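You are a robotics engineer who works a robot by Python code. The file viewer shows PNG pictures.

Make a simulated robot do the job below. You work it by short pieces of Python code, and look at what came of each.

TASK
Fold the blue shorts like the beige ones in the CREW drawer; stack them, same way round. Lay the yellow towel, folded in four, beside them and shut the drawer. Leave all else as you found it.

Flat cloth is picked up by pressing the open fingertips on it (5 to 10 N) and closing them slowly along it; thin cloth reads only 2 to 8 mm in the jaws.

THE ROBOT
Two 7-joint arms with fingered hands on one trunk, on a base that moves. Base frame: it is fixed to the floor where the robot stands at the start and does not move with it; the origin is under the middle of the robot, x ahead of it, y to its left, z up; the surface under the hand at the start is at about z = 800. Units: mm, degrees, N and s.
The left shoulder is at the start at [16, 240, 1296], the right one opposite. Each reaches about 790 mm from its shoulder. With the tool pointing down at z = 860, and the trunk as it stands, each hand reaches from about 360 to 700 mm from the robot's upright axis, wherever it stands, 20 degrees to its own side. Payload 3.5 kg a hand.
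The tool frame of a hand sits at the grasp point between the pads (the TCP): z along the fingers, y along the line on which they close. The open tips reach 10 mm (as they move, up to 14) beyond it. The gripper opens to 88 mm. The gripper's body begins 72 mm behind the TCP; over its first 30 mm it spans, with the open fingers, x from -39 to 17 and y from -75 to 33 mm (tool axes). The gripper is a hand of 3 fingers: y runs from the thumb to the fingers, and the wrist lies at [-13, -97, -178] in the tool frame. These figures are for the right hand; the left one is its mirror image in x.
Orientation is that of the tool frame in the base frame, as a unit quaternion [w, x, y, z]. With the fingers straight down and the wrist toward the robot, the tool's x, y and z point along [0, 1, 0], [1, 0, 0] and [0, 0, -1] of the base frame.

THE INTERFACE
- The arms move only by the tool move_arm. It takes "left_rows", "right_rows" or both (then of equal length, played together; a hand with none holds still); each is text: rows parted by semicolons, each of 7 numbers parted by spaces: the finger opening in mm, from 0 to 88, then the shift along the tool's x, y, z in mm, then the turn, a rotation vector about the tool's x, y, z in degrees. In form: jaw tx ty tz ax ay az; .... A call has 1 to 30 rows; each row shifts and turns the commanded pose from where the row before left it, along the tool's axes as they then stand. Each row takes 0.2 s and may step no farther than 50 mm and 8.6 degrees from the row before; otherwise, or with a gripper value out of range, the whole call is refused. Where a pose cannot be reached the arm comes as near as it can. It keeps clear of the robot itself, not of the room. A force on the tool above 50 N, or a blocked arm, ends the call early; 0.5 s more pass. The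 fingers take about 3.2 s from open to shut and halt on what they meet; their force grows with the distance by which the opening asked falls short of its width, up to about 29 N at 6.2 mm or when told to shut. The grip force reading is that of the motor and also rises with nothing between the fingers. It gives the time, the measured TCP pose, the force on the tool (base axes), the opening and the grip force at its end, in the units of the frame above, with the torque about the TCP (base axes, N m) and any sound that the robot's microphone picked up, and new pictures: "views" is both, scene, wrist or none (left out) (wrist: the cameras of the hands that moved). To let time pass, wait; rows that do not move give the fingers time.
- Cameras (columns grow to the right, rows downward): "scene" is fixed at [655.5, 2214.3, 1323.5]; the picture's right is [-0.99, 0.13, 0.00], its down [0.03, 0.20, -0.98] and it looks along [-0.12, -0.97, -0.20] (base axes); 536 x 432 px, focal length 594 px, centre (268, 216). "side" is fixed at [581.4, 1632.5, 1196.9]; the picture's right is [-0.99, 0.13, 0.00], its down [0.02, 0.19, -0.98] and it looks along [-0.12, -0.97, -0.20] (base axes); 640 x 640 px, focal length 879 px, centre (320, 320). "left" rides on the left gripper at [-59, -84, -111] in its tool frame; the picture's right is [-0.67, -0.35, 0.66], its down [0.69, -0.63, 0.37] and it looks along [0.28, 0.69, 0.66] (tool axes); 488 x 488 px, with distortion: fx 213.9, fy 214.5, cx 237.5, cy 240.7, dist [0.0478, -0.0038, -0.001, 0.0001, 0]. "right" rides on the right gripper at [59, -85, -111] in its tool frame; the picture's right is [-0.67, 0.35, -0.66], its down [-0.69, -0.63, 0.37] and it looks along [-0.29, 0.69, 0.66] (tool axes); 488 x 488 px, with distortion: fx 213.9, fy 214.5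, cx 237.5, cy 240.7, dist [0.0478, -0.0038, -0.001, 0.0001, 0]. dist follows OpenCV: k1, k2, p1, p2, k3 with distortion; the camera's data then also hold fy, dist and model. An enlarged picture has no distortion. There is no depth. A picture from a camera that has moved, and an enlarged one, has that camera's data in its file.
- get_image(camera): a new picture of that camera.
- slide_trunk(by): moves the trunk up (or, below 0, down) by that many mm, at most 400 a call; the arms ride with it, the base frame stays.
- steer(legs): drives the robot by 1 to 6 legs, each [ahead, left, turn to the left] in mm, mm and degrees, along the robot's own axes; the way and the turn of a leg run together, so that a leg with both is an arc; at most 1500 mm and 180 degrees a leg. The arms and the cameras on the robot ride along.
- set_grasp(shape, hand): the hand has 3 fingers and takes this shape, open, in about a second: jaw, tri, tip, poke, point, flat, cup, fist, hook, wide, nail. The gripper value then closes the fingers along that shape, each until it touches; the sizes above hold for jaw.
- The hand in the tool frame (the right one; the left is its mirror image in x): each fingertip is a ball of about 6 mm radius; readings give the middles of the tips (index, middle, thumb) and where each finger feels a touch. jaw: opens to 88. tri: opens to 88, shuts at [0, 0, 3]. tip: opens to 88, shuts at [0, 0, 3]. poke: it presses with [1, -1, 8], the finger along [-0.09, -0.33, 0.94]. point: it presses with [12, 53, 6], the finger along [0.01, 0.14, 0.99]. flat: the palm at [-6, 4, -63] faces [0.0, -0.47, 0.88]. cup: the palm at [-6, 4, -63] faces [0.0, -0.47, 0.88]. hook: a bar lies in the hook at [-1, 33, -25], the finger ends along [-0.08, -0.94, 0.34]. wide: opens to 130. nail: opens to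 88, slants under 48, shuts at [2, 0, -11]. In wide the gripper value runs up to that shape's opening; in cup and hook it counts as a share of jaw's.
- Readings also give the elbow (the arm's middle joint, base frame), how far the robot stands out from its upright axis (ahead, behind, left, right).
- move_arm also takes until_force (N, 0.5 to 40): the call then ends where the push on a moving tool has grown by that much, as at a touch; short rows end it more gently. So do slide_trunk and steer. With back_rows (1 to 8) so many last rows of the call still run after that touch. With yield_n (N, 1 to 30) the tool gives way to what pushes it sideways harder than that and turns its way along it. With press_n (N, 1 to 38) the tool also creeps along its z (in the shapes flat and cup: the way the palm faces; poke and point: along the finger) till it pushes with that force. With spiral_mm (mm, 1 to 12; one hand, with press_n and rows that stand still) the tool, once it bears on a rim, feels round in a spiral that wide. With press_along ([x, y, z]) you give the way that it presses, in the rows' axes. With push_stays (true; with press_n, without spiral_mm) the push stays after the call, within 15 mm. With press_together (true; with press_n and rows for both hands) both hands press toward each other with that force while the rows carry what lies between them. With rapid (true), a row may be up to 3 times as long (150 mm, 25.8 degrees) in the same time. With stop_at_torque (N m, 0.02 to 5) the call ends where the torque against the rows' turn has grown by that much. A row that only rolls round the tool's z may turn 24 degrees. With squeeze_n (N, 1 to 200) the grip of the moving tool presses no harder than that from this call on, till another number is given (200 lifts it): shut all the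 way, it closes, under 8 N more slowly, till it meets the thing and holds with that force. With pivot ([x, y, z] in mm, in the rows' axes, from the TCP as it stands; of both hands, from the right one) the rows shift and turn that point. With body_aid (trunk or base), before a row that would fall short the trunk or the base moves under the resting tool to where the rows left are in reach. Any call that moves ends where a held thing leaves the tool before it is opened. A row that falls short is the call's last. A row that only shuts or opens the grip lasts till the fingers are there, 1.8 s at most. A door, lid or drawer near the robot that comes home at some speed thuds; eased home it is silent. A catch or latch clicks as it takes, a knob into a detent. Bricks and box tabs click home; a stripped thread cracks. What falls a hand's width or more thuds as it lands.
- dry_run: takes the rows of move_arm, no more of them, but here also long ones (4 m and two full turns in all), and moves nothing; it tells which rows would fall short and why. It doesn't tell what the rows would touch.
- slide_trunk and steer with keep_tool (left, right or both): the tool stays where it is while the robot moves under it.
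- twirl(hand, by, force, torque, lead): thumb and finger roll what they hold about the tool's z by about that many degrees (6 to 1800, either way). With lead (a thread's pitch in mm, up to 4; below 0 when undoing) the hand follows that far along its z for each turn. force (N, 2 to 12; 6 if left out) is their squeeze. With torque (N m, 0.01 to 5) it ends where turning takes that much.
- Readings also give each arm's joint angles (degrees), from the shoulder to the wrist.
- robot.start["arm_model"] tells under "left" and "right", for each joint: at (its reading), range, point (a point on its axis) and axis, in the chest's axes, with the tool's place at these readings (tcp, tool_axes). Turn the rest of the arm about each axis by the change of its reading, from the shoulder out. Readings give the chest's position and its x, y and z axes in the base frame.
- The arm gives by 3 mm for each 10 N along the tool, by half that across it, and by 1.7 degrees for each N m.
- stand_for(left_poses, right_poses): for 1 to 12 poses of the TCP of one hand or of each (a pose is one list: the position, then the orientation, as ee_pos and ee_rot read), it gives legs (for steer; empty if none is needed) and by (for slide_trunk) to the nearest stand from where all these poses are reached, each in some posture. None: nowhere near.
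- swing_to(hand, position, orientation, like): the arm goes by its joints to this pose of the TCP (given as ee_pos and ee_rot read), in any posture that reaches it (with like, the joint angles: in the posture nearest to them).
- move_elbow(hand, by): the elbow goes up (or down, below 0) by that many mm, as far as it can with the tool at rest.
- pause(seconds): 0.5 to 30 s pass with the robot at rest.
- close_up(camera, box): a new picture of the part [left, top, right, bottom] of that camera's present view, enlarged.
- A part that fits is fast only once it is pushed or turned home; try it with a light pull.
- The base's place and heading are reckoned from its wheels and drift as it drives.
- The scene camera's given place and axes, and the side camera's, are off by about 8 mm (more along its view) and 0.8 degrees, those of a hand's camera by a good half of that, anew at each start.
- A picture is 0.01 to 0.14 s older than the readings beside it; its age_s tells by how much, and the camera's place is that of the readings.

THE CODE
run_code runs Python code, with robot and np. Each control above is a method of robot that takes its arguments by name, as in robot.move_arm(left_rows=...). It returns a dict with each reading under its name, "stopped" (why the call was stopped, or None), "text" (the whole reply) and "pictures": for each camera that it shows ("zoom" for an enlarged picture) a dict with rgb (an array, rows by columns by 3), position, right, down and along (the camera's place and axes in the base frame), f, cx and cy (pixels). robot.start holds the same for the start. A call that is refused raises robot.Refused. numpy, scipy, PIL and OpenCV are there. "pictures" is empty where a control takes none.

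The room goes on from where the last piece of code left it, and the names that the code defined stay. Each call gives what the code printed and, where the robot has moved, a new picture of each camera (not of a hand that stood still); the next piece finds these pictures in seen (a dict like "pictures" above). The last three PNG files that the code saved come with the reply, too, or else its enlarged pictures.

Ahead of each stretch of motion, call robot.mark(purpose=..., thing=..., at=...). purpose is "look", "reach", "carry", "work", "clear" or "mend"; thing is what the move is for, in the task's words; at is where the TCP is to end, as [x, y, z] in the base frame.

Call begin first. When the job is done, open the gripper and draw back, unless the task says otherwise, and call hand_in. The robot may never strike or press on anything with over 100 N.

Request:
begin()

```text
The code runs in /workdir/runs/start0.
t: 0.0
left_ee_pos: [277.9, -32.8, 881.9]
left_ee_rot: [0.0, 0.707, 0.707, 0.0]
left_contact_force: [0.0, 0.0, 0.0]
left_wrist_torque: [0.0, 0.0, 0.0]
left_gripper_width: 87.5
left_grip_force: 0.1
left_shape: jaw
left_fingertips: [[-4.7, 48.6, 1.5], [9.2, 50.7, 3.6], [0.5, -50.0, 1.2]]
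left_joint angles: [-1.4, -1.3, -55.7, 109.5, 0.3, -103.8, 82.8]
left_elbow: [19.0, 210.0, 995.0]
right_ee_pos: [324.4, -436.5, 883.9]
right_ee_rot: [-0.001, 0.706, 0.708, -0.001]
right_contact_force: [0.0, 0.0, 0.0]
right_wrist_torque: [0.0, 0.0, 0.0]
right_gripper_width: 87.5
right_grip_force: 0.0
right_shape: jaw
right_fingertips: [[5.3, 49.4, 1.9], [-9.1, 49.5, 3.2], [-0.1, -50.2, 0.9]]
right_joint angles: [-14.2, 75.8, -22.4, 111.3, 40.5, -36.2, 56.0]
right_elbow: [-5.0, -530.0, 1211.0]
trunk travel left (down, up): [-370.0, 85.0]
robot x, y, heading: [0.2, 1.5, -0.2]
stands out: [390.0, 230.0, 300.0, 600.0]
chest position: [-23.5, -2.3, 1295.2]
chest axes: [[0.9998, 0.0, -0.0208], [0.0, 1.0, 0.0018], [0.0208, -0.0018, 0.9998]]
at 0 s; pictures: scene, right, left, side
```

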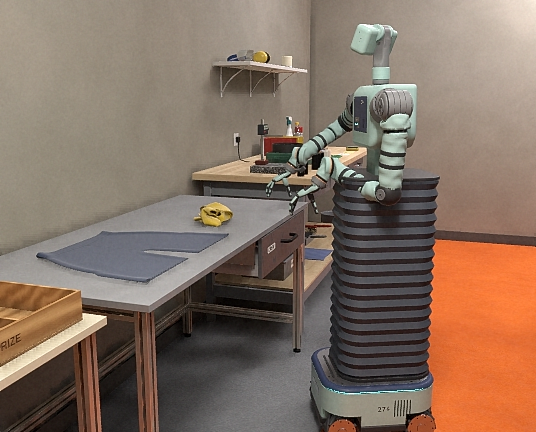

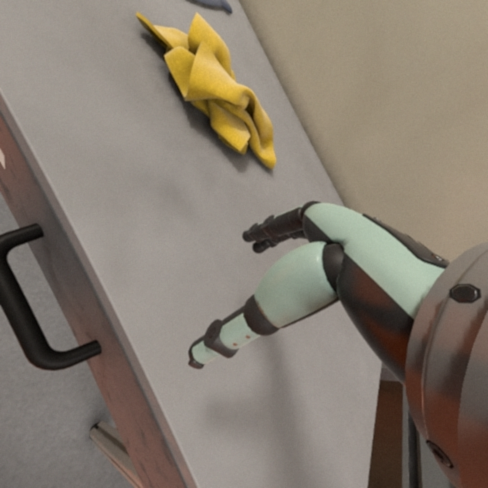

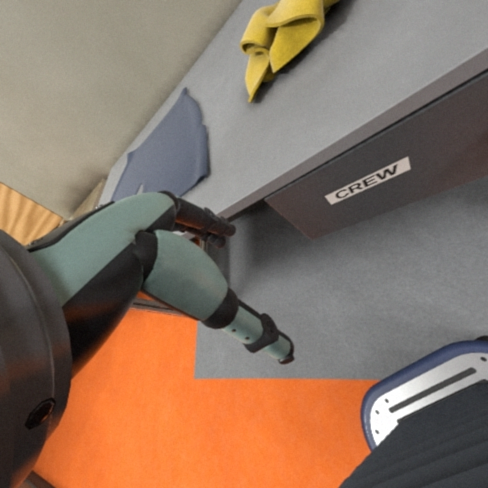

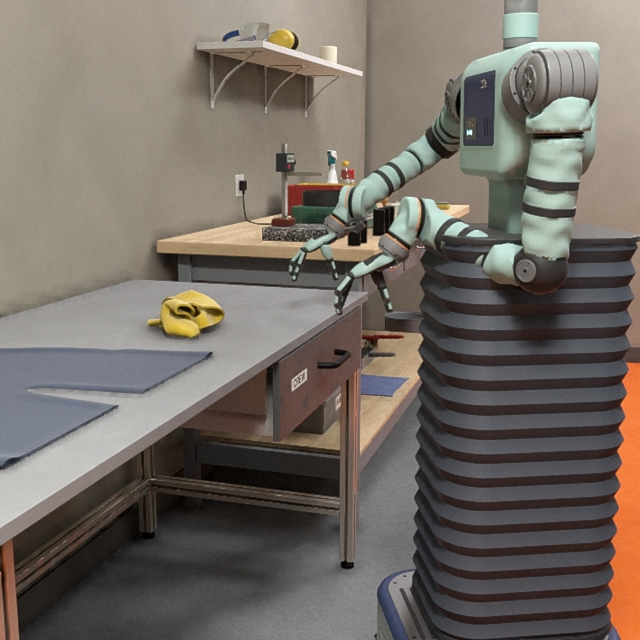

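```python
import numpy as np, cv2, json
from PIL import Image
from scipy.spatial.transform import Rotation as R
print(robot.start.keys())
for k,v in robot.start['pictures'].items():
    print(k,{a:(b if a!='rgb' else b.shape) for a,b in v.items()})
print(robot.start['arm_model'])
z1=robot.close_up(camera='scene',box=[20,170,320,330])
Image.fromarray(z1['pictures']['zoom']['rgb']).save('z1.png')
z2=robot.close_up(camera='side',box=[0,250,400,500])
Image.fromarray(z2['pictures']['zoom']['rgb']).save('z2.png')
print({a:(b if a!='rgb' else b.shape) for a,b in z2['pictures']['zoom'].items()})
```

```text
dict_keys(['stopped', 'text', 't', 'left_ee_pos', 'left_ee_rot', 'left_contact_force', 'left_wrist_torque', 'left_gripper_width', 'left_grip_force', 'left_shape', 'left_fingertips', 'left_joint angles', 'left_elbow', 'right_ee_pos', 'right_ee_rot', 'right_contact_force', 'right_wrist_torque', 'right_gripper_width', 'right_grip_force', 'right_shape', 'right_fingertips', 'right_joint angles', 'right_elbow', 'trunk travel left (down, up)', 'robot x, y, heading', 'stands out', 'chest position', 'chest axes', 'pictures', 'arm_model'])
scene {'position': array([ 655.5, 2214.3, 1323.5]), 'right': array([-0.9921,  0.1252,  0.    ]), 'down': array([ 0.025 ,  0.1978, -0.9799]), 'along': array([-0.1227, -0.9722, -0.1994]), 'f': 593.5, 'cx': 268.0, 'cy': 216.0, 'age_s': 0.085, 'rgb': (432, 536, 3)}
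right {'position': array([ 241.1, -378.3,  995.4]), 'right': array([ 0.3508, -0.6692,  0.6551]), 'down': array([-0.6294, -0.6865, -0.3641]), 'along': array([ 0.6933, -0.2846, -0.662 ]), 'f': 213.9, 'cx': 237.5, 'cy': 240.7, 'fy': 214.5, 'dist': array([ 0.0478, -0.0038, -0.001 ,  0.0001,  0.    ]), 'model': 'radial', 'age_s': 0.049, 'rgb': (488, 488, 3)}
left {'position': array([193.2, -91.6, 993.1]), 'right': array([-0.3505, -0.6701, -0.6544]), 'down': array([-0.6294,  0.6859, -0.3653]), 'along': array([ 0.6936,  0.2838, -0.6621]), 'f': 213.9, 'cx': 237.5, 'cy': 240.7, 'fy': 214.5, 'dist': array([ 0.0478, -0.0038, -0.001 ,  0.0001,  0.    ]), 'model': 'radial', 'age_s': 0.041, 'rgb': (488, 488, 3)}
side {'position': array([ 581.4, 1632.5, 1196.9]), 'right': array([-0.992,  0.126,  0.   ]), 'down': array([ 0.0247,  0.1942, -0.9807]), 'along': array([-0.1236, -0.9728, -0.1958]), 'f': 879.2, 'cx': 320.0, 'cy': 320.0, 'age_s': 0.092, 'rgb': (640, 640, 3)}
{'left': {'at': [-1.44, -1.34, -55.7, 109.5, 0.27, -103.76, 82.77], 'range': [[-66.0, 170.0], [-23.0, 147.0], [-147.0, 147.0], [2.0, 144.0], [-164.0, 164.0], [-164.0, 164.0], [-172.0, 172.0]], 'point': [[39.7, 175.4, 0.9], [39.2, 242.7, 0.7], [37.0, 240.5, -89.5], [48.5, 211.4, -300.0], [103.2, 132.7, -296.0], [209.2, -16.2, -229.8], [243.2, -16.4, -273.0]], 'axis': [[0.0, -0.9559, -0.2938], [0.9997, 0.0073, -0.0238], [0.0236, 0.0252, 0.9994], [-0.8213, -0.5695, 0.0337], [-0.5452, 0.7661, -0.3405], [-0.9846, -0.1087, -0.1372], [-0.618, 0.0034, 0.7862]], 'slides': [False, False, False, False, False, False, False], 'tcp': [309.7, -29.6, -405.6], 'tool_axes': [[0.0008, 1.0, -0.0037], [0.9998, -0.0007, 0.0204], [0.0204, -0.0037, -0.9998]]}, 'right': {'at': [-14.21, 75.82, -22.41, 111.32, 40.51, -36.23, 56.03], 'range': [[-66.0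, 170.0], [-23.0, 147.0], [-147.0, 147.0], [2.0, 144.0], [-164.0, 164.0], [-164.0, 164.0], [-172.0, 172.0]], 'point': [[39.6, -170.7, 1.5], [34.7, -237.9, 2.2], [23.2, -325.1, -18.4], [19.8, -527.7, -83.2], [98.8, -518.9, -136.9], [255.7, -445.5, -225.2], [289.6, -445.6, -268.5]], 'axis': [[-0.0001, -0.9548, 0.2972], [-0.9694, 0.073, 0.2342], [-0.1278, -0.9652, -0.2281], [0.5632, -0.26, 0.7844], [0.807, 0.3773, -0.4544], [0.8744, -0.4824, 0.0517], [0.6175, -0.0018, -0.7866]], 'slides': [False, False, False, False, False, False, False], 'tcp': [356.0, -433.3, -401.2], 'tool_axes': [[-0.0014, 1.0, -0.0033], [0.9998, 0.0015, 0.0198], [0.0198, -0.0033, -0.9998]]}}
{'position': array([ 581.4, 1632.5, 1196.9]), 'right': array([-0.992,  0.126,  0.   ]), 'down': array([ 0.0247,  0.1942, -0.9807]), 'along': array([-0.1236, -0.9728, -0.1958]), 'f': 1406.7, 'cx': 512.0, 'cy': 232.0, 'age_s': 0.092, 'rgb': (640, 640, 3)}
at 0 s; pictures: z1.png, z2.png
```

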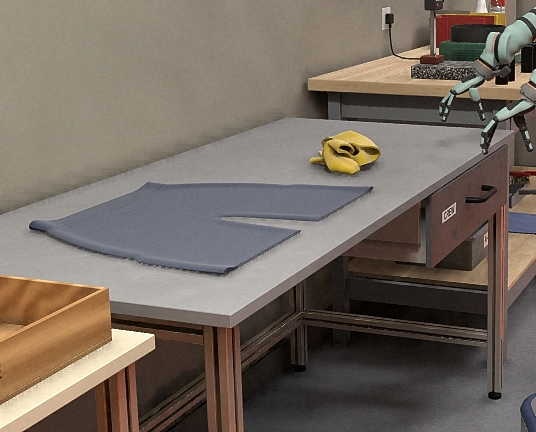

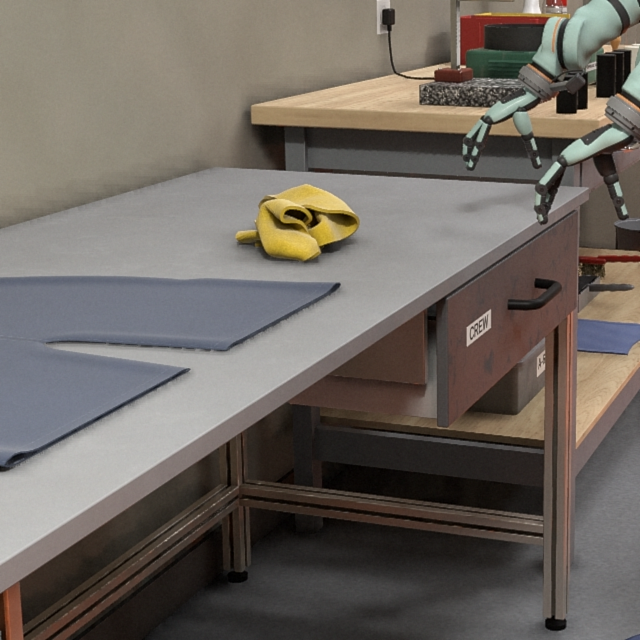

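```python
def ray(c,u,v):
    if 'dist' in c and c['dist'] is not None and np.any(c['dist']):
        K=np.array([[c['f'],0,c['cx']],[0,c.get('fy',c['f']),c['cy']],[0,0,1]])
        p=cv2.undistortPoints(np.array([[[u,v]]],float),K,np.array(c['dist'],float))[0,0]
    else:
        p=np.array([(u-c['cx'])/c['f'],(v-c['cy'])/c.get('fy',c['f'])])
    d=np.array(c['along'])+p[0]*np.array(c['right'])+p[1]*np.array(c['down'])
    return np.array(c['position'],float),d/np.linalg.norm(d)
def onz(c,u,v,z):
    o,d=ray(c,u,v); return o+d*(z-o[2])/d[2]
def onx(c,u,v,x):
    o,d=ray(c,u,v); return o+d*(x-o[0])/d[0]
def proj(c,P):
    P=np.atleast_2d(np.array(P,float))-np.array(c['position'])
    X=P@np.array(c['right']);Y=P@np.array(c['down']);Z=P@np.array(c['along'])
    Zs=np.where(Z>1,Z,np.nan)
    x=X/Zs;y=Y/Zs
    if 'dist' in c and c['dist'] is not None and np.any(c['dist']):
        k1,k2,p1,p2,k3=c['dist'];r2=x*x+y*y
        r2=np.where(r2<4.5,r2,np.nan)
        f=1+k1*r2+k2*r2**2+k3*r2**3
        x,y=x*f+2*p1*x*y+p2*(r2+2*x*x), y*f+p1*(r2+2*y*y)+2*p2*x*y
    return np.stack([c['cx']+c['f']*x,c['cy']+c.get('fy',c['f'])*y],-1)
def tri(*obs):
    A=np.zeros((3,3));b=np.zeros(3);L=[]
    for c,u,v in obs:
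        o,d=ray(c,u,v);M=np.eye(3)-np.outer(d,d);A+=M;b+=M@o;L.append((M,o))
    p=np.linalg.solve(A,b)
    return p.round(1),[round(float(np.linalg.norm(M@(p-o))),1) for M,o in L]
def ortho(c,z,xr,yr,s=1.0,grid=100,name=None):
    # picture: up = +x, left = +y
    xs=np.arange(xr[1],xr[0],-1/s);ys=np.arange(yr[1],yr[0],-1/s)
    YY,XX=np.meshgrid(ys,xs)
    uv=proj(c,np.stack([XX.ravel(),YY.ravel(),np.full(XX.size,z)],-1))
    uv=np.nan_to_num(uv,nan=-10).astype(np.float32).reshape(XX.shape+(2,))
    im=cv2.remap(np.ascontiguousarray(c['rgb']),uv[...,0],uv[...,1],cv2.INTER_CUBIC)
    if grid:
        ov=im.copy()
        for x in range(int(np.ceil(xr[0]/grid))*grid,int(xr[1])+1,grid):
            r=int((xr[1]-x)*s);cv2.line(ov,(0,r),(im.shape[1],r),(255,255,255),1)
        for y in range(int(np.ceil(yr[0]/grid))*grid,int(yr[1])+1,grid):
            q=int((yr[1]-y)*s);cv2.line(ov,(q,0),(q,im.shape[0]),(255,255,255),1)
        im=cv2.addWeighted(im,0.72,ov,0.28,0)
        for x in range(int(np.ceil(xr[0]/grid))*grid,int(xr[1])+1,grid):
            r=int((xr[1]-x)*s);cv2.putText(im,str(x),(2,r-2),0,0.4,(255,0,0),1)
        for y in range(int(np.ceil(yr[0]/grid))*grid,int(yr[1])+1,grid):
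            q=int((yr[1]-y)*s);cv2.putText(im,str(y),(q+2,12),0,0.4,(255,0,0),1)
    if name: Image.fromarray(im).save(name)
    return im
S0=robot.start['pictures']
print('handle', tri((S0['right'],42,230),(S0['side'],336,351)), tri((S0['right'],99,347),(S0['side'],336,351)))
print('towel tip', tri((S0['right'],138,14),(S0['side'],148,322),(S0['left'],249,101)))
print('shorts corner', tri((S0['right'],231,13),(S0['side'],212,353),(S0['left'],185,88),(S0['scene'],229,234)))
ortho(S0['scene'],800,(200,1200),(-800,1200),0.5,name='a.png')
ortho(S0['side'],800,(200,1200),(-800,1200),0.5,name='b.png')
a=ortho(S0['left'],800,(200,1200),(-800,1200),0.5)
b=ortho(S0['right'],800,(200,1200),(-800,1200),0.5)
Image.fromarray(np.vstack([a,b])).save('c.png')
```

```text
handle (array([ 312.7, -305.2,  738.3]), [14.8, 14.8]) (array([ 280.6, -423.5,  705.3]), [0.5, 0.5])
towel tip (array([ 675.1, -155.7,  806.7]), [36.9, 47.8, 27.1])
shorts corner (array([ 580. , -159.9,  839.8]), [122.2, 66.1, 91.9, 95.3])
at 0 s; pictures: a.png, b.png, c.png
```

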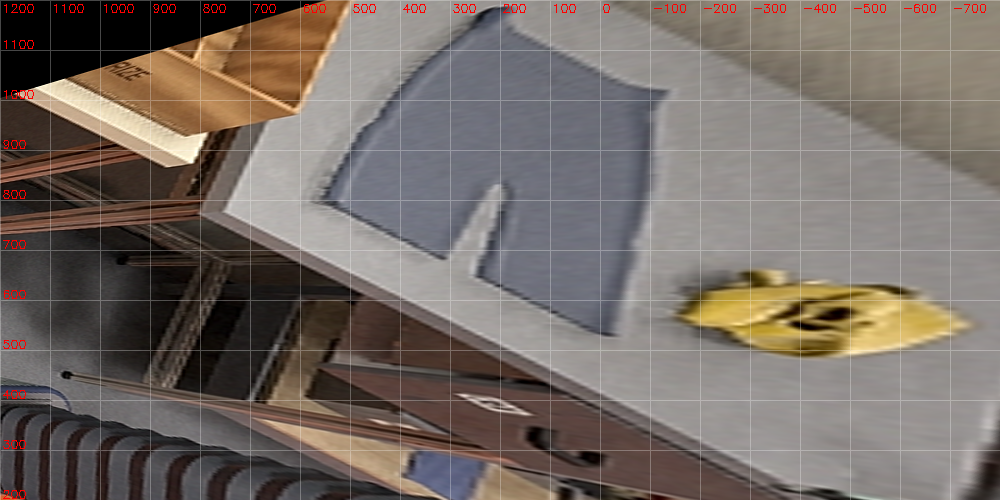

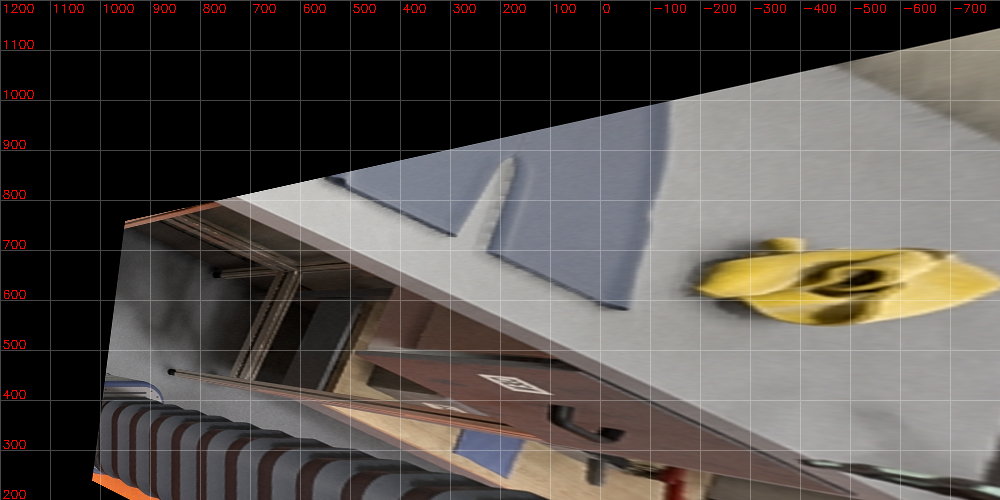

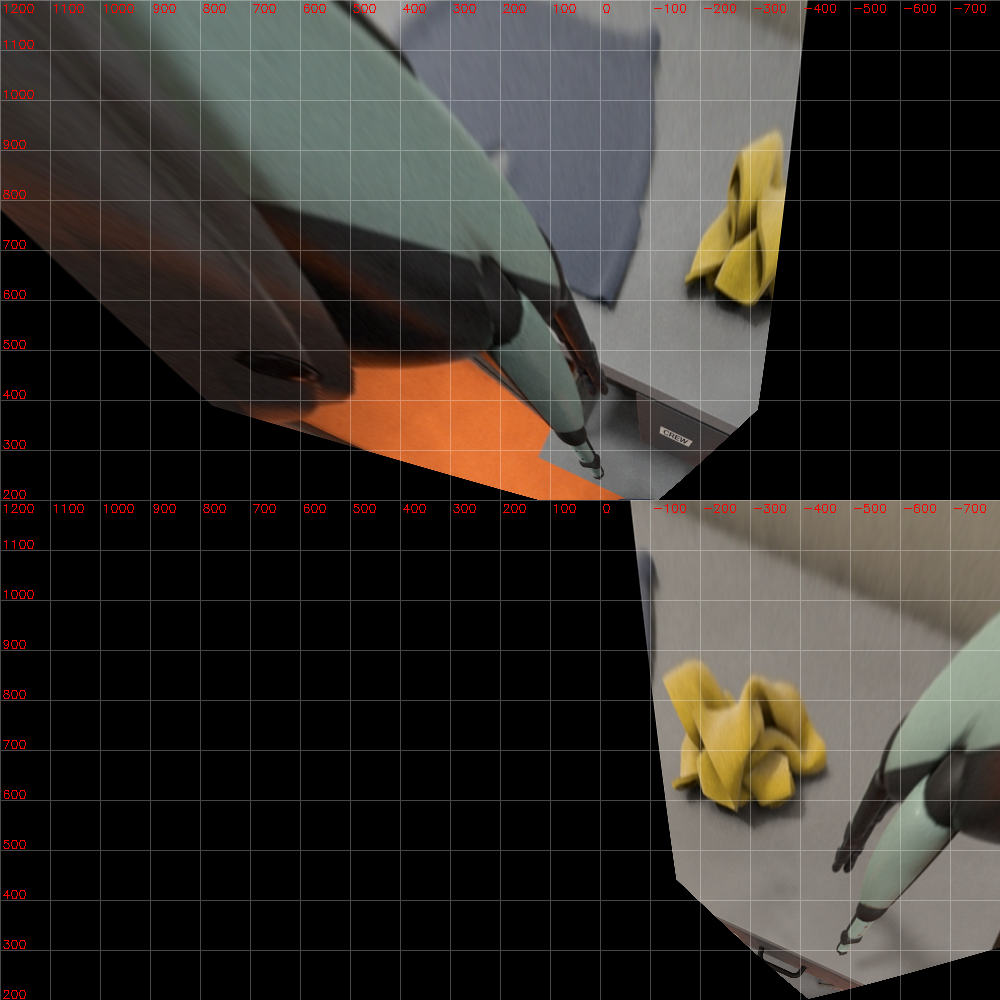

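```python
def big(c,name,box=None,s=2,grid=50):
    im=c['rgb']
    if box is None: box=[0,0,im.shape[1],im.shape[0]]
    l,t,r,b=box
    im=cv2.resize(np.ascontiguousarray(im[t:b,l:r]),None,fx=s,fy=s,interpolation=cv2.INTER_CUBIC)
    if grid:
        for x in range(int(np.ceil(l/grid))*grid,r,grid):
            X=int((x-l+0.5)*s);cv2.line(im,(X,0),(X,8),(255,0,0),1);cv2.putText(im,str(x),(X+2,18),0,0.4,(255,0,0),1)
            for y in range(int(np.ceil(t/grid))*grid,b,grid):
                Y=int((y-t+0.5)*s);cv2.drawMarker(im,(X,Y),(255,0,0),cv2.MARKER_CROSS,5,1)
        for y in range(int(np.ceil(t/grid))*grid,b,grid):
            Y=int((y-t+0.5)*s);cv2.line(im,(0,Y),(8,Y),(255,0,0),1);cv2.putText(im,str(y),(10,Y+4),0,0.4,(255,0,0),1)
    if name: Image.fromarray(im).save(name)
    return im
big(S0['left'],'a.png',[150,0,488,300],3)
big(S0['right'],'b.png',[0,0,300,488],2)
z=robot.close_up(camera='side',box=[250,200,450,450]); ZS=z['pictures']['zoom']; big(ZS,'c.png',s=1.5)
```

```text
at 0 s; pictures: a.png, b.png, c.png
```

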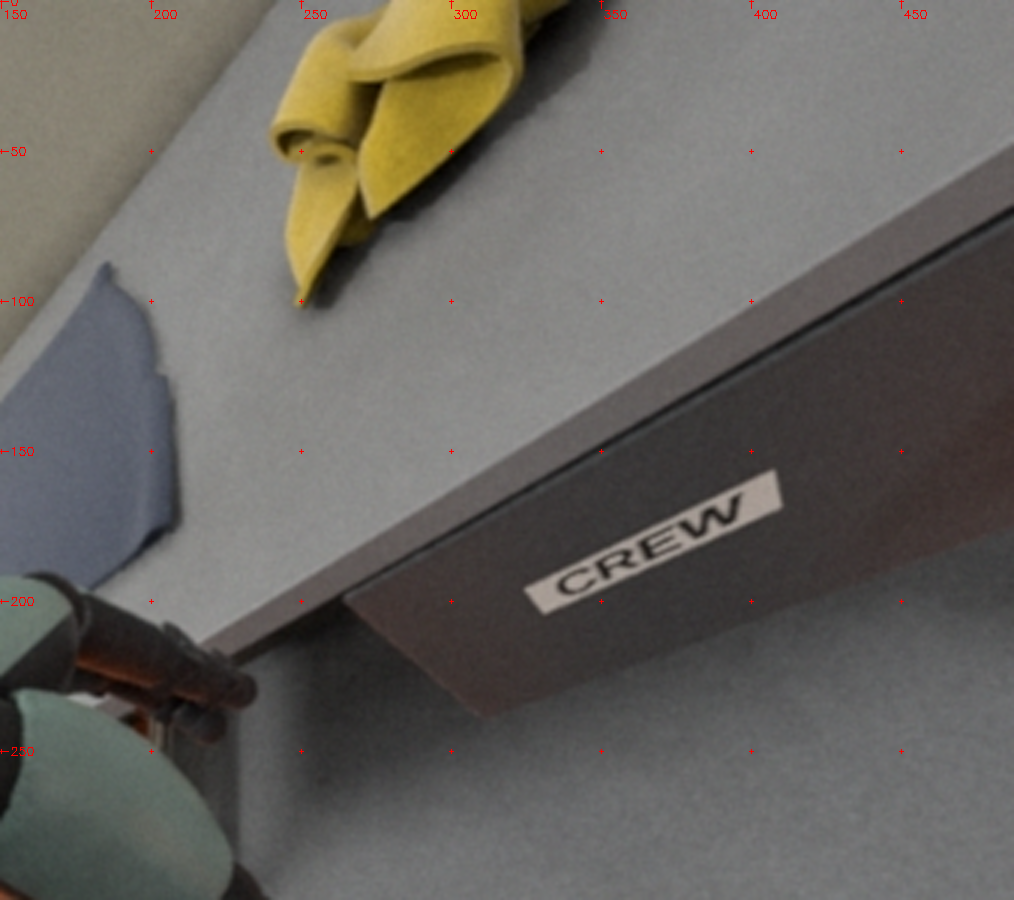

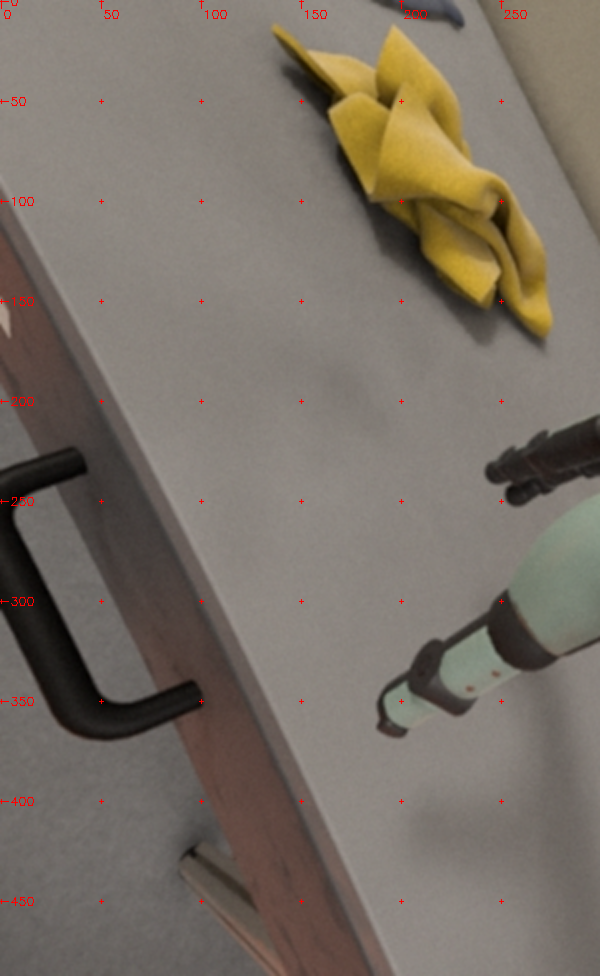

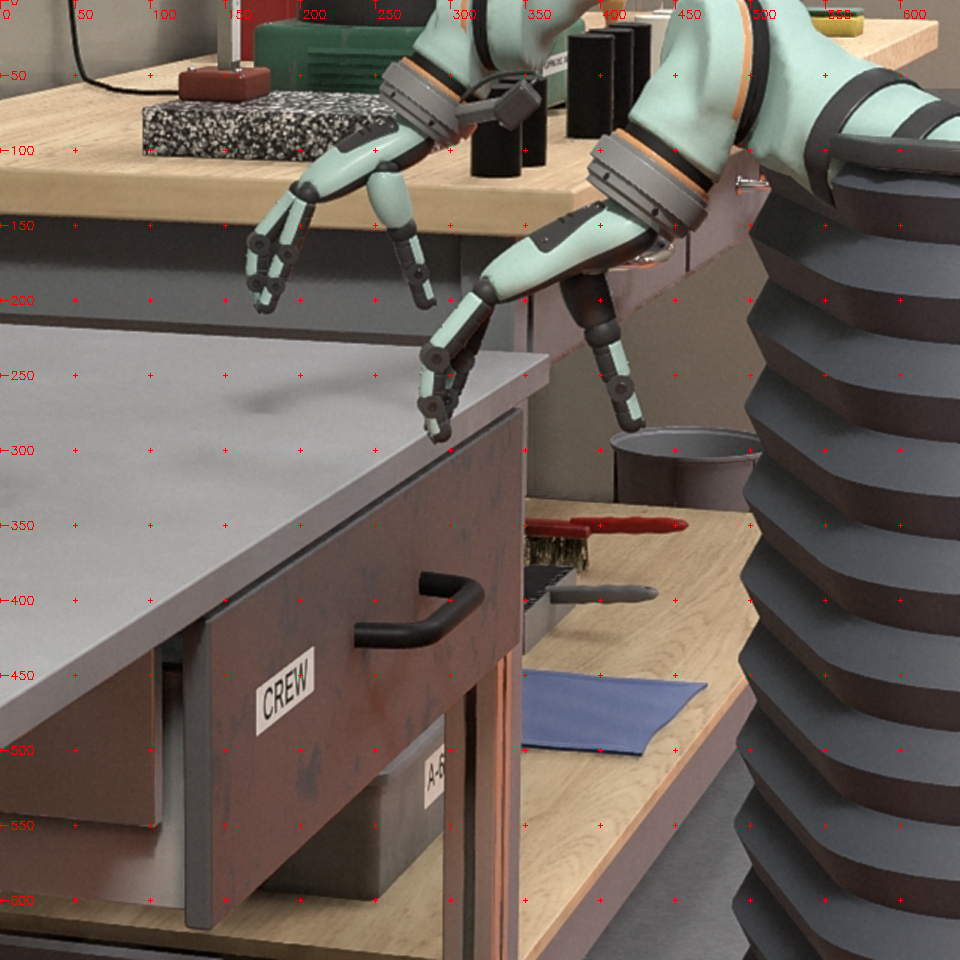

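```python
from scipy.optimize import least_squares
def Rq(q): return R.from_quat([q[1],q[2],q[3],q[0]]).as_matrix()
def tips(st,h):
    return np.array(st[h+'_ee_pos'])+np.array(st[h+'_fingertips'])@Rq(st[h+'_ee_rot']).T
st=robot.start
print(tips(st,'left'),tips(st,'right'))
print(proj(ZS,tips(st,'left'))*1.5,proj(ZS,tips(st,'right'))*1.5)
print(proj(S0['left'],tips(st,'left')),proj(S0['right'],tips(st,'right')))
z=robot.close_up(camera='scene',box=[230,160,340,290]); ZC=z['pictures']['zoom']; big(ZC,'c.png',s=2)
print(proj(ZC,tips(st,'left')),proj(ZC,tips(st,'right')))
a=big(S0['left'],None,[190,190,320,380],4,10);b=big(S0['right'],None,[170,200,300,390],4,10)
Image.fromarray(np.hstack([a,b])).save('a.png')
```

```text
[[326.5 -37.5 880.4]
 [328.6 -23.6 878.3]
 [227.9 -32.3 880.7]] [[ 373.77923701 -431.06028396  881.86028396]
 [ 373.91629406 -445.45994866  880.55994866]
 [ 274.19813865 -436.74201112  883.14201112]]
[[448.19807787 421.06977886]
 [448.19507669 430.28558914]
 [640.55426698 417.86698052]] [[277.69223263 304.61143123]
 [275.15861274 303.23680079]
 [435.15387194 298.20808569]]
[[226.68343411 234.08684598]
 [217.25844539 244.50483409]
 [278.20574555 353.51479338]] [[246.27458539 233.69353031]
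 [256.13397249 245.65409872]
 [194.05934757 355.49585064]]
[[249.34001243 169.56260516]
 [249.26562652 173.62541029]
 [332.75527589 168.14445643]] [[173.65726351 114.71476781]
 [172.44465494 113.94658097]
 [245.2265521  111.6341196 ]]
at 0 s; pictures: c.png, a.png
```

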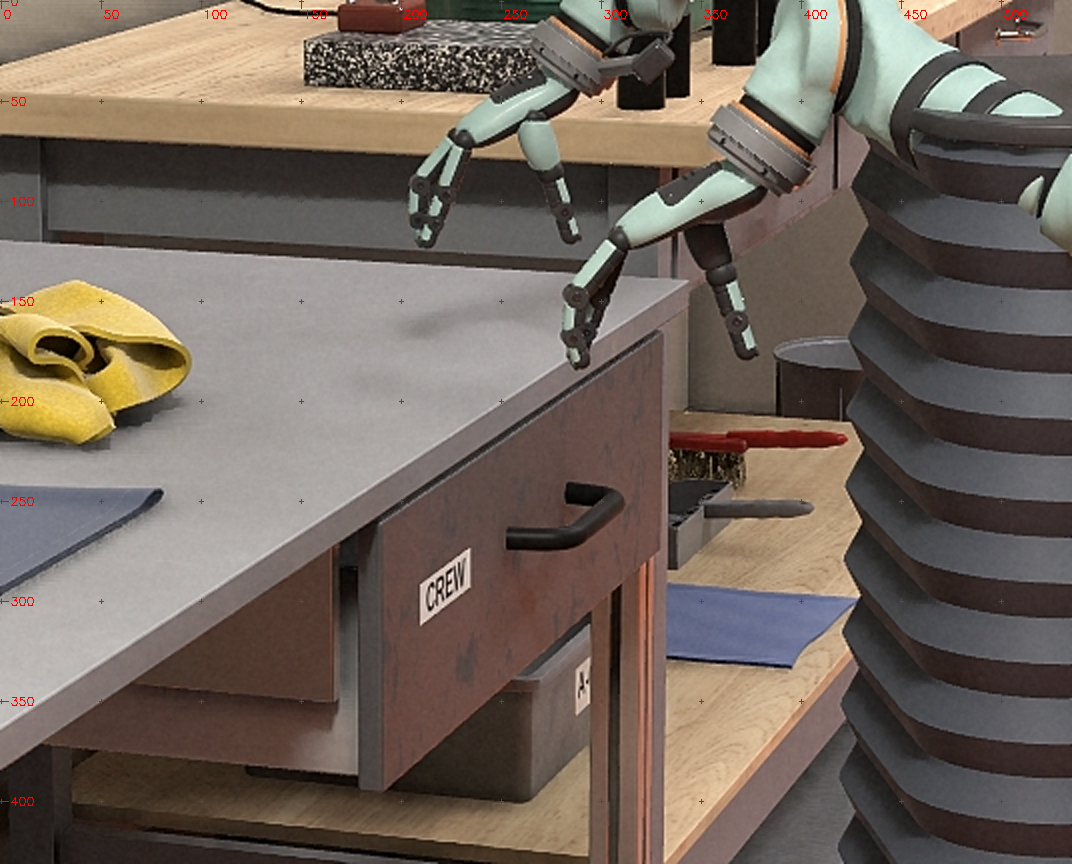

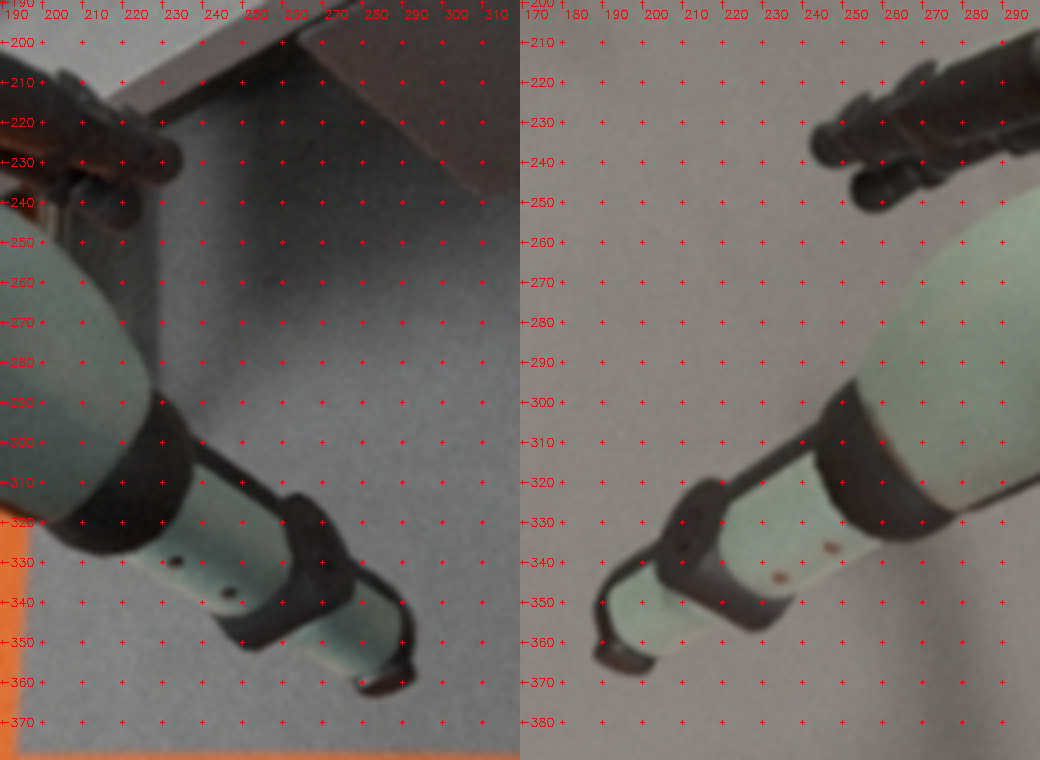

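```python
CORR={k:np.zeros(6) for k in ['scene','side','left','right']}
def cc(c,name,corr=None):
    p=CORR[name] if corr is None else corr
    A=np.stack([c['right'],c['down'],c['along']],1).astype(float)
    U,_,Vt=np.linalg.svd(A);A=U@Vt
    A2=A@R.from_rotvec(np.radians(p[3:])).as_matrix()
    d=dict(c);d['position']=np.array(c['position'])+A@p[:3];d['right']=A2[:,0];d['down']=A2[:,1];d['along']=A2[:,2]
    return d
TL=tips(st,'left');TR=tips(st,'right')
known=[('side',ZS,TL[2],(631/1.5,421/1.5),1.5),('side',ZS,TL[1],(439/1.5,431/1.5),1.5),('side',ZS,TR[2],(426/1.5,299/1.5),1.5),('side',ZS,TR[0],(265/1.5,304/1.5),1.5),
 ('scene',ZC,TL[2],(749/2,351/2),1.5),('scene',ZC,TL[1],(580/2,360/2),1.5),('scene',ZC,TR[2],(572/2,236/2),1.5),('scene',ZC,TR[0],(426/2,239/2),1.5),
 ('left',S0['left'],TL[0],(229.3,229.7),1),('left',S0['left'],TL[1],(219.5,241),1),('left',S0['left'],TL[2],(283,351),3),
 ('right',S0['right'],TR[0],(247.5,235.5),1),('right',S0['right'],TR[1],(257.5,247),1),('right',S0['right'],TR[2],(198,357),3)]
L0,R0=S0['left'],S0['right']
free={
'labTL':[('left',L0,(324.5,196.5)),('side',ZS,(256/1.5,688/1.5)),('scene',ZC,(420/2,583/2))],
'labBL':[('left',L0,(331,204.5)),('side',ZS,(256/1.5,736/1.5)),('scene',ZC,(420/2,625/2))],
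'labTR':[('left',L0,(407.7,156.3)),('side',ZS,(314/1.5,646/1.5)),('scene',ZC,(470/2,548/2))],
'labBR':[('left',L0,(409.7,169)),('side',ZS,(314/1.5,692/1.5)),('scene',ZC,(470/2,587/2)),('right',R0,(4.5,168.5))],
'dTL':[('left',L0,(264.5,199)),('side',ZS,(212/1.5,620/1.5)),('scene',ZC,(383/2,521/2))],
'dBL':[('left',L0,(311,238.5)),('side',ZS,(212/1.5,928/1.5)),('scene',ZC,(383/2,790/2))],
'hL':[('right',R0,(41,230)),('side',ZS,(355/1.5,635/1.5)),('scene',ZC,(507/2,539/2))],
'hR':[('right',R0,(98.5,346)),('side',ZS,(420/1.5,584/1.5)),('scene',ZC,(566/2,493/2))],
'shNR':[('left',L0,(207,176.5)),('side',S0['side'],(212,353.5)),('scene',ZC,(162/2,493/2))],
'shFR':[('left',L0,(185,87.5)),('right',R0,(231,12)),('scene',S0['scene'],(103,231))],
'tw':[('left',L0,(249.7,101)),('right',R0,(137,13))],
}
def BA(known,free,verbose=True):
    names=list(CORR);keys=list(free)
    x0=np.concatenate([np.zeros(24)]+[tri(*[(c,*uv) for n,c,uv in free[k]])[0] for k in keys])
    sig={'scene':[6,6,12,.6,.6,.6],'side':[6,6,12,.6,.6,.6],'left':[2.5,2.5,4,.4,.4,.4],'right':[2.5,2.5,4,.4,.4,.4]}
    def res(x):
        co={n:x[6*i:6*i+6] for i,n in enumerate(names)};r=[]
        for n in names:r+=list(co[n]/sig[n])
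        for n,c,P,uv,s in known: r+=list((proj(cc(c,n,co[n]),P)[0]-uv)/s)
        for j,k in enumerate(keys):
            P=x[24+3*j:27+3*j]
            for n,c,uv in free[k]: r+=list((proj(cc(c,n,co[n]),P)[0]-uv)/1.0)
        return np.nan_to_num(np.array(r),nan=100)
    s=least_squares(res,x0,loss='soft_l1')
    for i,n in enumerate(names): CORR[n]=s.x[6*i:6*i+6]; print(n,CORR[n].round(2))
    out={k:s.x[24+3*j:27+3*j] for j,k in enumerate(keys)}
    for k in keys: print(k,out[k].round(1),[ (proj(cc(c,n),out[k])[0]-uv).round(1).tolist() for n,c,uv in free[k]])
    print([(proj(cc(c,n),P)[0]-uv).round(1).tolist() for n,c,P,uv,s in known])
    return out
PT=BA(known,free)
```

```text
scene [-3.34 -1.06  3.51  0.14 -1.1  -0.27]
side [-0.33 -0.96  7.11 -0.    0.18 -0.05]
left [-2.12  1.44  0.35 -0.51 -0.01 -0.09]
right [-0.99 -0.57 -3.5   0.25 -0.15 -0.05]
labTL [ 411.3 -127.6  719.7] [[-0.3, -0.5], [0.1, 0.3], [0.2, -0.2]]
labBL [ 411.4 -127.9  692.9] [[-0.1, -0.2], [0.1, 0.2], [0.0, -0.2]]
labTR [ 369.6 -218.6  718.5] [[-0.0, -0.0], [-0.1, 0.2], [0.2, -0.3]]
labBR [ 370.1 -218.3  692.2] [[0.2, 0.0], [-0.6, -0.3], [-0.2, 0.3], [-0.6, 0.3]]
dTL [440.3 -65.2 774.2] [[0.4, 0.6], [-0.2, -0.3], [0.0, 0.0]]
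dBL [441.3 -64.5 607.5] [[0.4, 1.3], [0.1, -0.2], [-0.7, -0.0]]
hL [ 336.6 -293.6  705.2] [[-0.2, 0.1], [-0.1, 0.1], [-0.1, -0.2]]
hR [ 279.1 -419.7  704.9] [[0.2, -0.2], [0.2, -0.2], [0.1, 0.4]]
shNR [573.3 -15.3 805.6] [[-0.8, -1.2], [0.5, 0.2], [0.1, 0.5]]
shFR [1059.2 -105.6  808.3] [[0.2, 0.5], [1.1, -0.2], [0.2, 0.3]]
tw [ 597.5 -157.6  817. ] [[-0.4, -0.2], [-0.3, 0.2]]
[[0.4, -1.0], [-0.3, 0.5], [-0.4, -0.0], [1.6, 0.8], [-0.6, -0.9], [0.1, -0.3], [-0.0, -0.5], [1.3, 0.8], [-0.1, 0.8], [0.2, -0.0], [-1.0, -2.3], [0.3, -0.1], [-0.0, 0.1], [-0.4, -2.9]]
at 0 s; pictures: none, as the robot has not moved
```

```python
TH=np.radians(-24.5)
MT=np.array([[np.cos(TH),-np.sin(TH),0],[np.sin(TH),np.cos(TH),0],[0,0,1]])  # table->base
def B(p): return np.array(p,float)@MT.T
def T(p): return np.array(p,float)@MT
def camT(c,name):
    d=cc(c,name)
    for k in ['position','right','down','along']: d[k]=T(d[k])
    return d
for k in PT: print(k,T(PT[k]).round(1))
a=ortho(camT(S0['scene'],'scene'),802,(350,1300),(-700,1150),0.55)
b=ortho(camT(S0['side'],'side'),802,(350,1300),(-700,1150),0.55)
Image.fromarray(np.vstack([a,b])).save('a.png')
a=ortho(camT(S0['left'],'left'),802,(350,1300),(-700,1150),0.55)
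b=ortho(camT(S0['right'],'right'),802,(350,1300),(-700,1150),0.55)
Image.fromarray(np.vstack([a,b])).save('b.png')
cr=camT(R0,'right')
for uv in [(3,255),(10,290),(25,325),(37,350)]: print('bar',onz(cr,*uv,705).round(1))
for uv in [(0,89),(100,280),(199,487)]: print('edge',onz(cr,*uv,800).round(1))
cl=camT(L0,'left')
for uv in [(217,213),(350,129),(487,47)]: print('edge',onz(cl,*uv,800).round(1))
z=robot.close_up(camera='scene',box=[25,205,240,300]); ZC2=z['pictures']['zoom']; big(ZC2,'c.png',s=2)
```

```text
labTL [427.2  54.4 719.7]
labBL [427.4  54.3 692.9]
labTR [427.  -45.7 718.5]
labBR [427.3 -45.2 692.2]
dTL [427.6 123.3 774.2]
dBL [428.4 124.3 607.5]
hL [ 428.1 -127.6  705.2]
hR [ 428.  -266.2  704.9]
shNR [528.1 223.8 805.6]
shFR [1007.6  343.1  808.3]
tw [609.  104.3 817. ]
bar [ 395.3 -145.2  705. ]
bar [ 389.2 -179.4  705. ]
bar [ 388.  -214.8  705. ]
bar [ 388.  -240.2  705. ]
edge [429.2 -45.8 800. ]
edge [ 428.5 -214.7  800. ]
edge [ 429.4 -387.2  800. ]
edge [429.  199.5 800. ]
edge [431.4  -5.6 800. ]
edge [ 426.8 -103.4  800. ]
at 0 s; pictures: a.png, b.png, c.png
```

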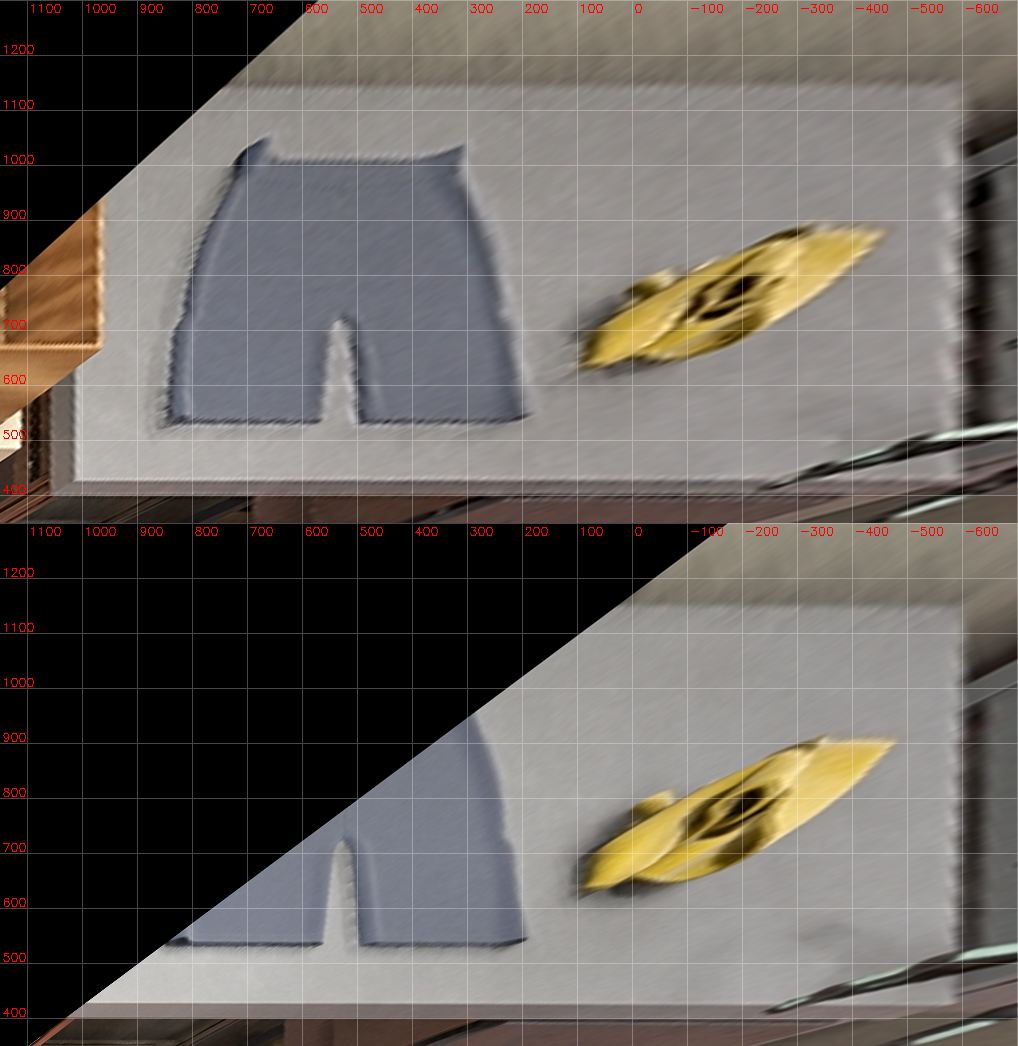

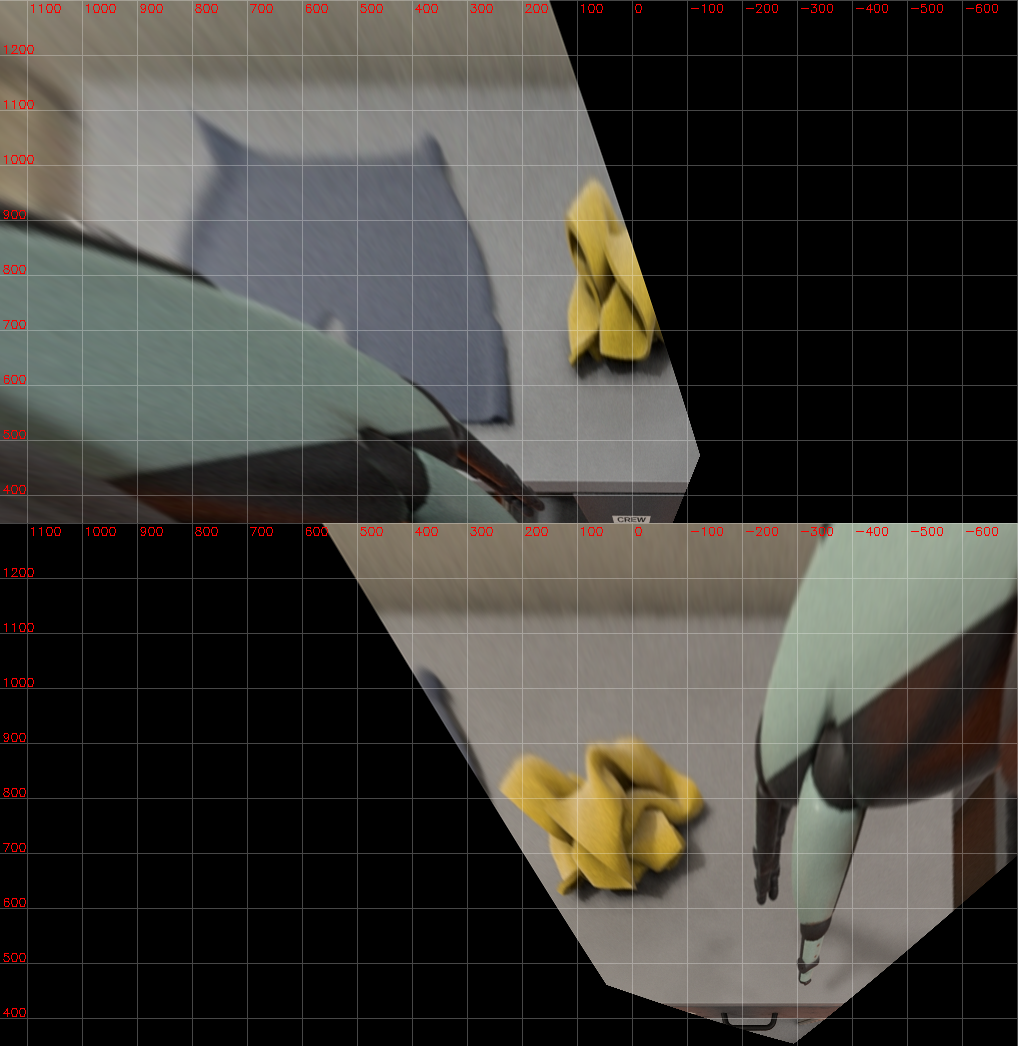

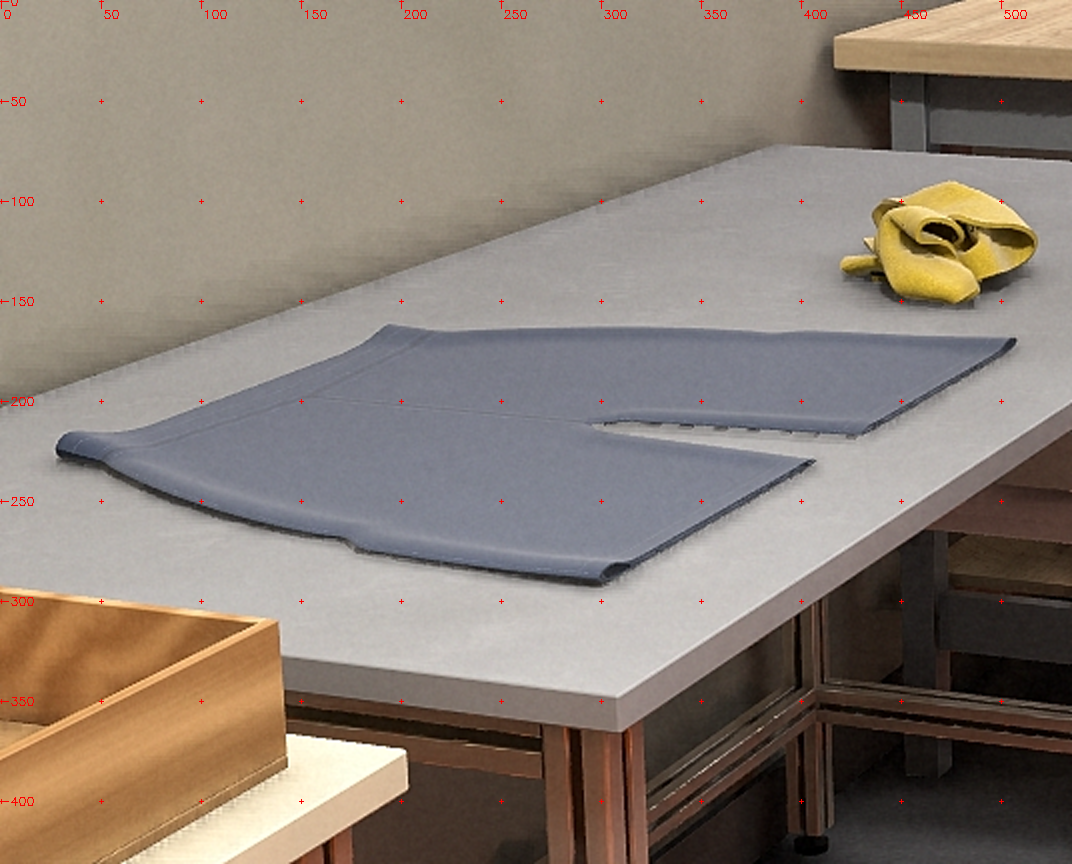

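```python
from scipy.spatial.transform import Slerp
from scipy.interpolate import PchipInterpolator
R0T=np.array([[0,1,0],[1,0,0],[0,0,-1]],float).T   # fingers down, wrist to the robot (table frame)
def ori(yaw=0,tilt=0,roll=0):
    # yaw about vertical (left +), tilt: fingers point forward, roll: fingers point to the left
    return R.from_euler('z',yaw,degrees=True).as_matrix()@R.from_euler('y',-tilt,degrees=True).as_matrix()@R.from_euler('x',roll,degrees=True).as_matrix()@R0T
def quat(M):
    q=R.from_matrix(M).as_quat();return [float(q[3]),float(q[0]),float(q[1]),float(q[2])]
def poseB(p,M): return [float(x) for x in B(p)]+quat(MT@M)
def sf(l=None,r=None):
    kw={}
    if l: kw['left_poses']=[poseB(*x) for x in l]
    if r: kw['right_poses']=[poseB(*x) for x in r]
    o=robot.stand_for(**kw)
    print({k:v for k,v in o.items() if k not in('pictures',)})
    return o
print(ori(0,30,0)[:,2])
sf(r=[((388,-197,705),ori(0,35)),((40,-197,705),ori(0,35))])
sf(l=[((975,700,803),ori(0,0))],r=[((975,370,803),ori(0,0))])
sf(l=[((975,700,803),ori(0,25))],r=[((975,370,803),ori(0,25))])
z=robot.close_up(camera='scene',box=[280,150,480,432]); ZC3=z['pictures']['zoom']; big(ZC3,'c.png',s=2)
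```

```text
[ 0.5        0.        -0.8660254]
{'stopped': None, 'text': 'legs: []\nby: -200.0', 'legs': [], 'by': -200.0}
{'stopped': None, 'text': 'legs: [[525.0, 375.0, 0.0], [0.0, 0.0, -30.0]]\nby: -200.0', 'legs': [[525.0, 375.0, 0.0], [0.0, 0.0, -30.0]], 'by': -200.0}
{'stopped': None, 'text': 'legs: [[375.0, 225.0, 0.0], [0.0, 0.0, -15.0]]\nby: -300.0', 'legs': [[375.0, 225.0, 0.0], [0.0, 0.0, -15.0]], 'by': -300.0}
at 0 s; pictures: scene, side, c.png
```

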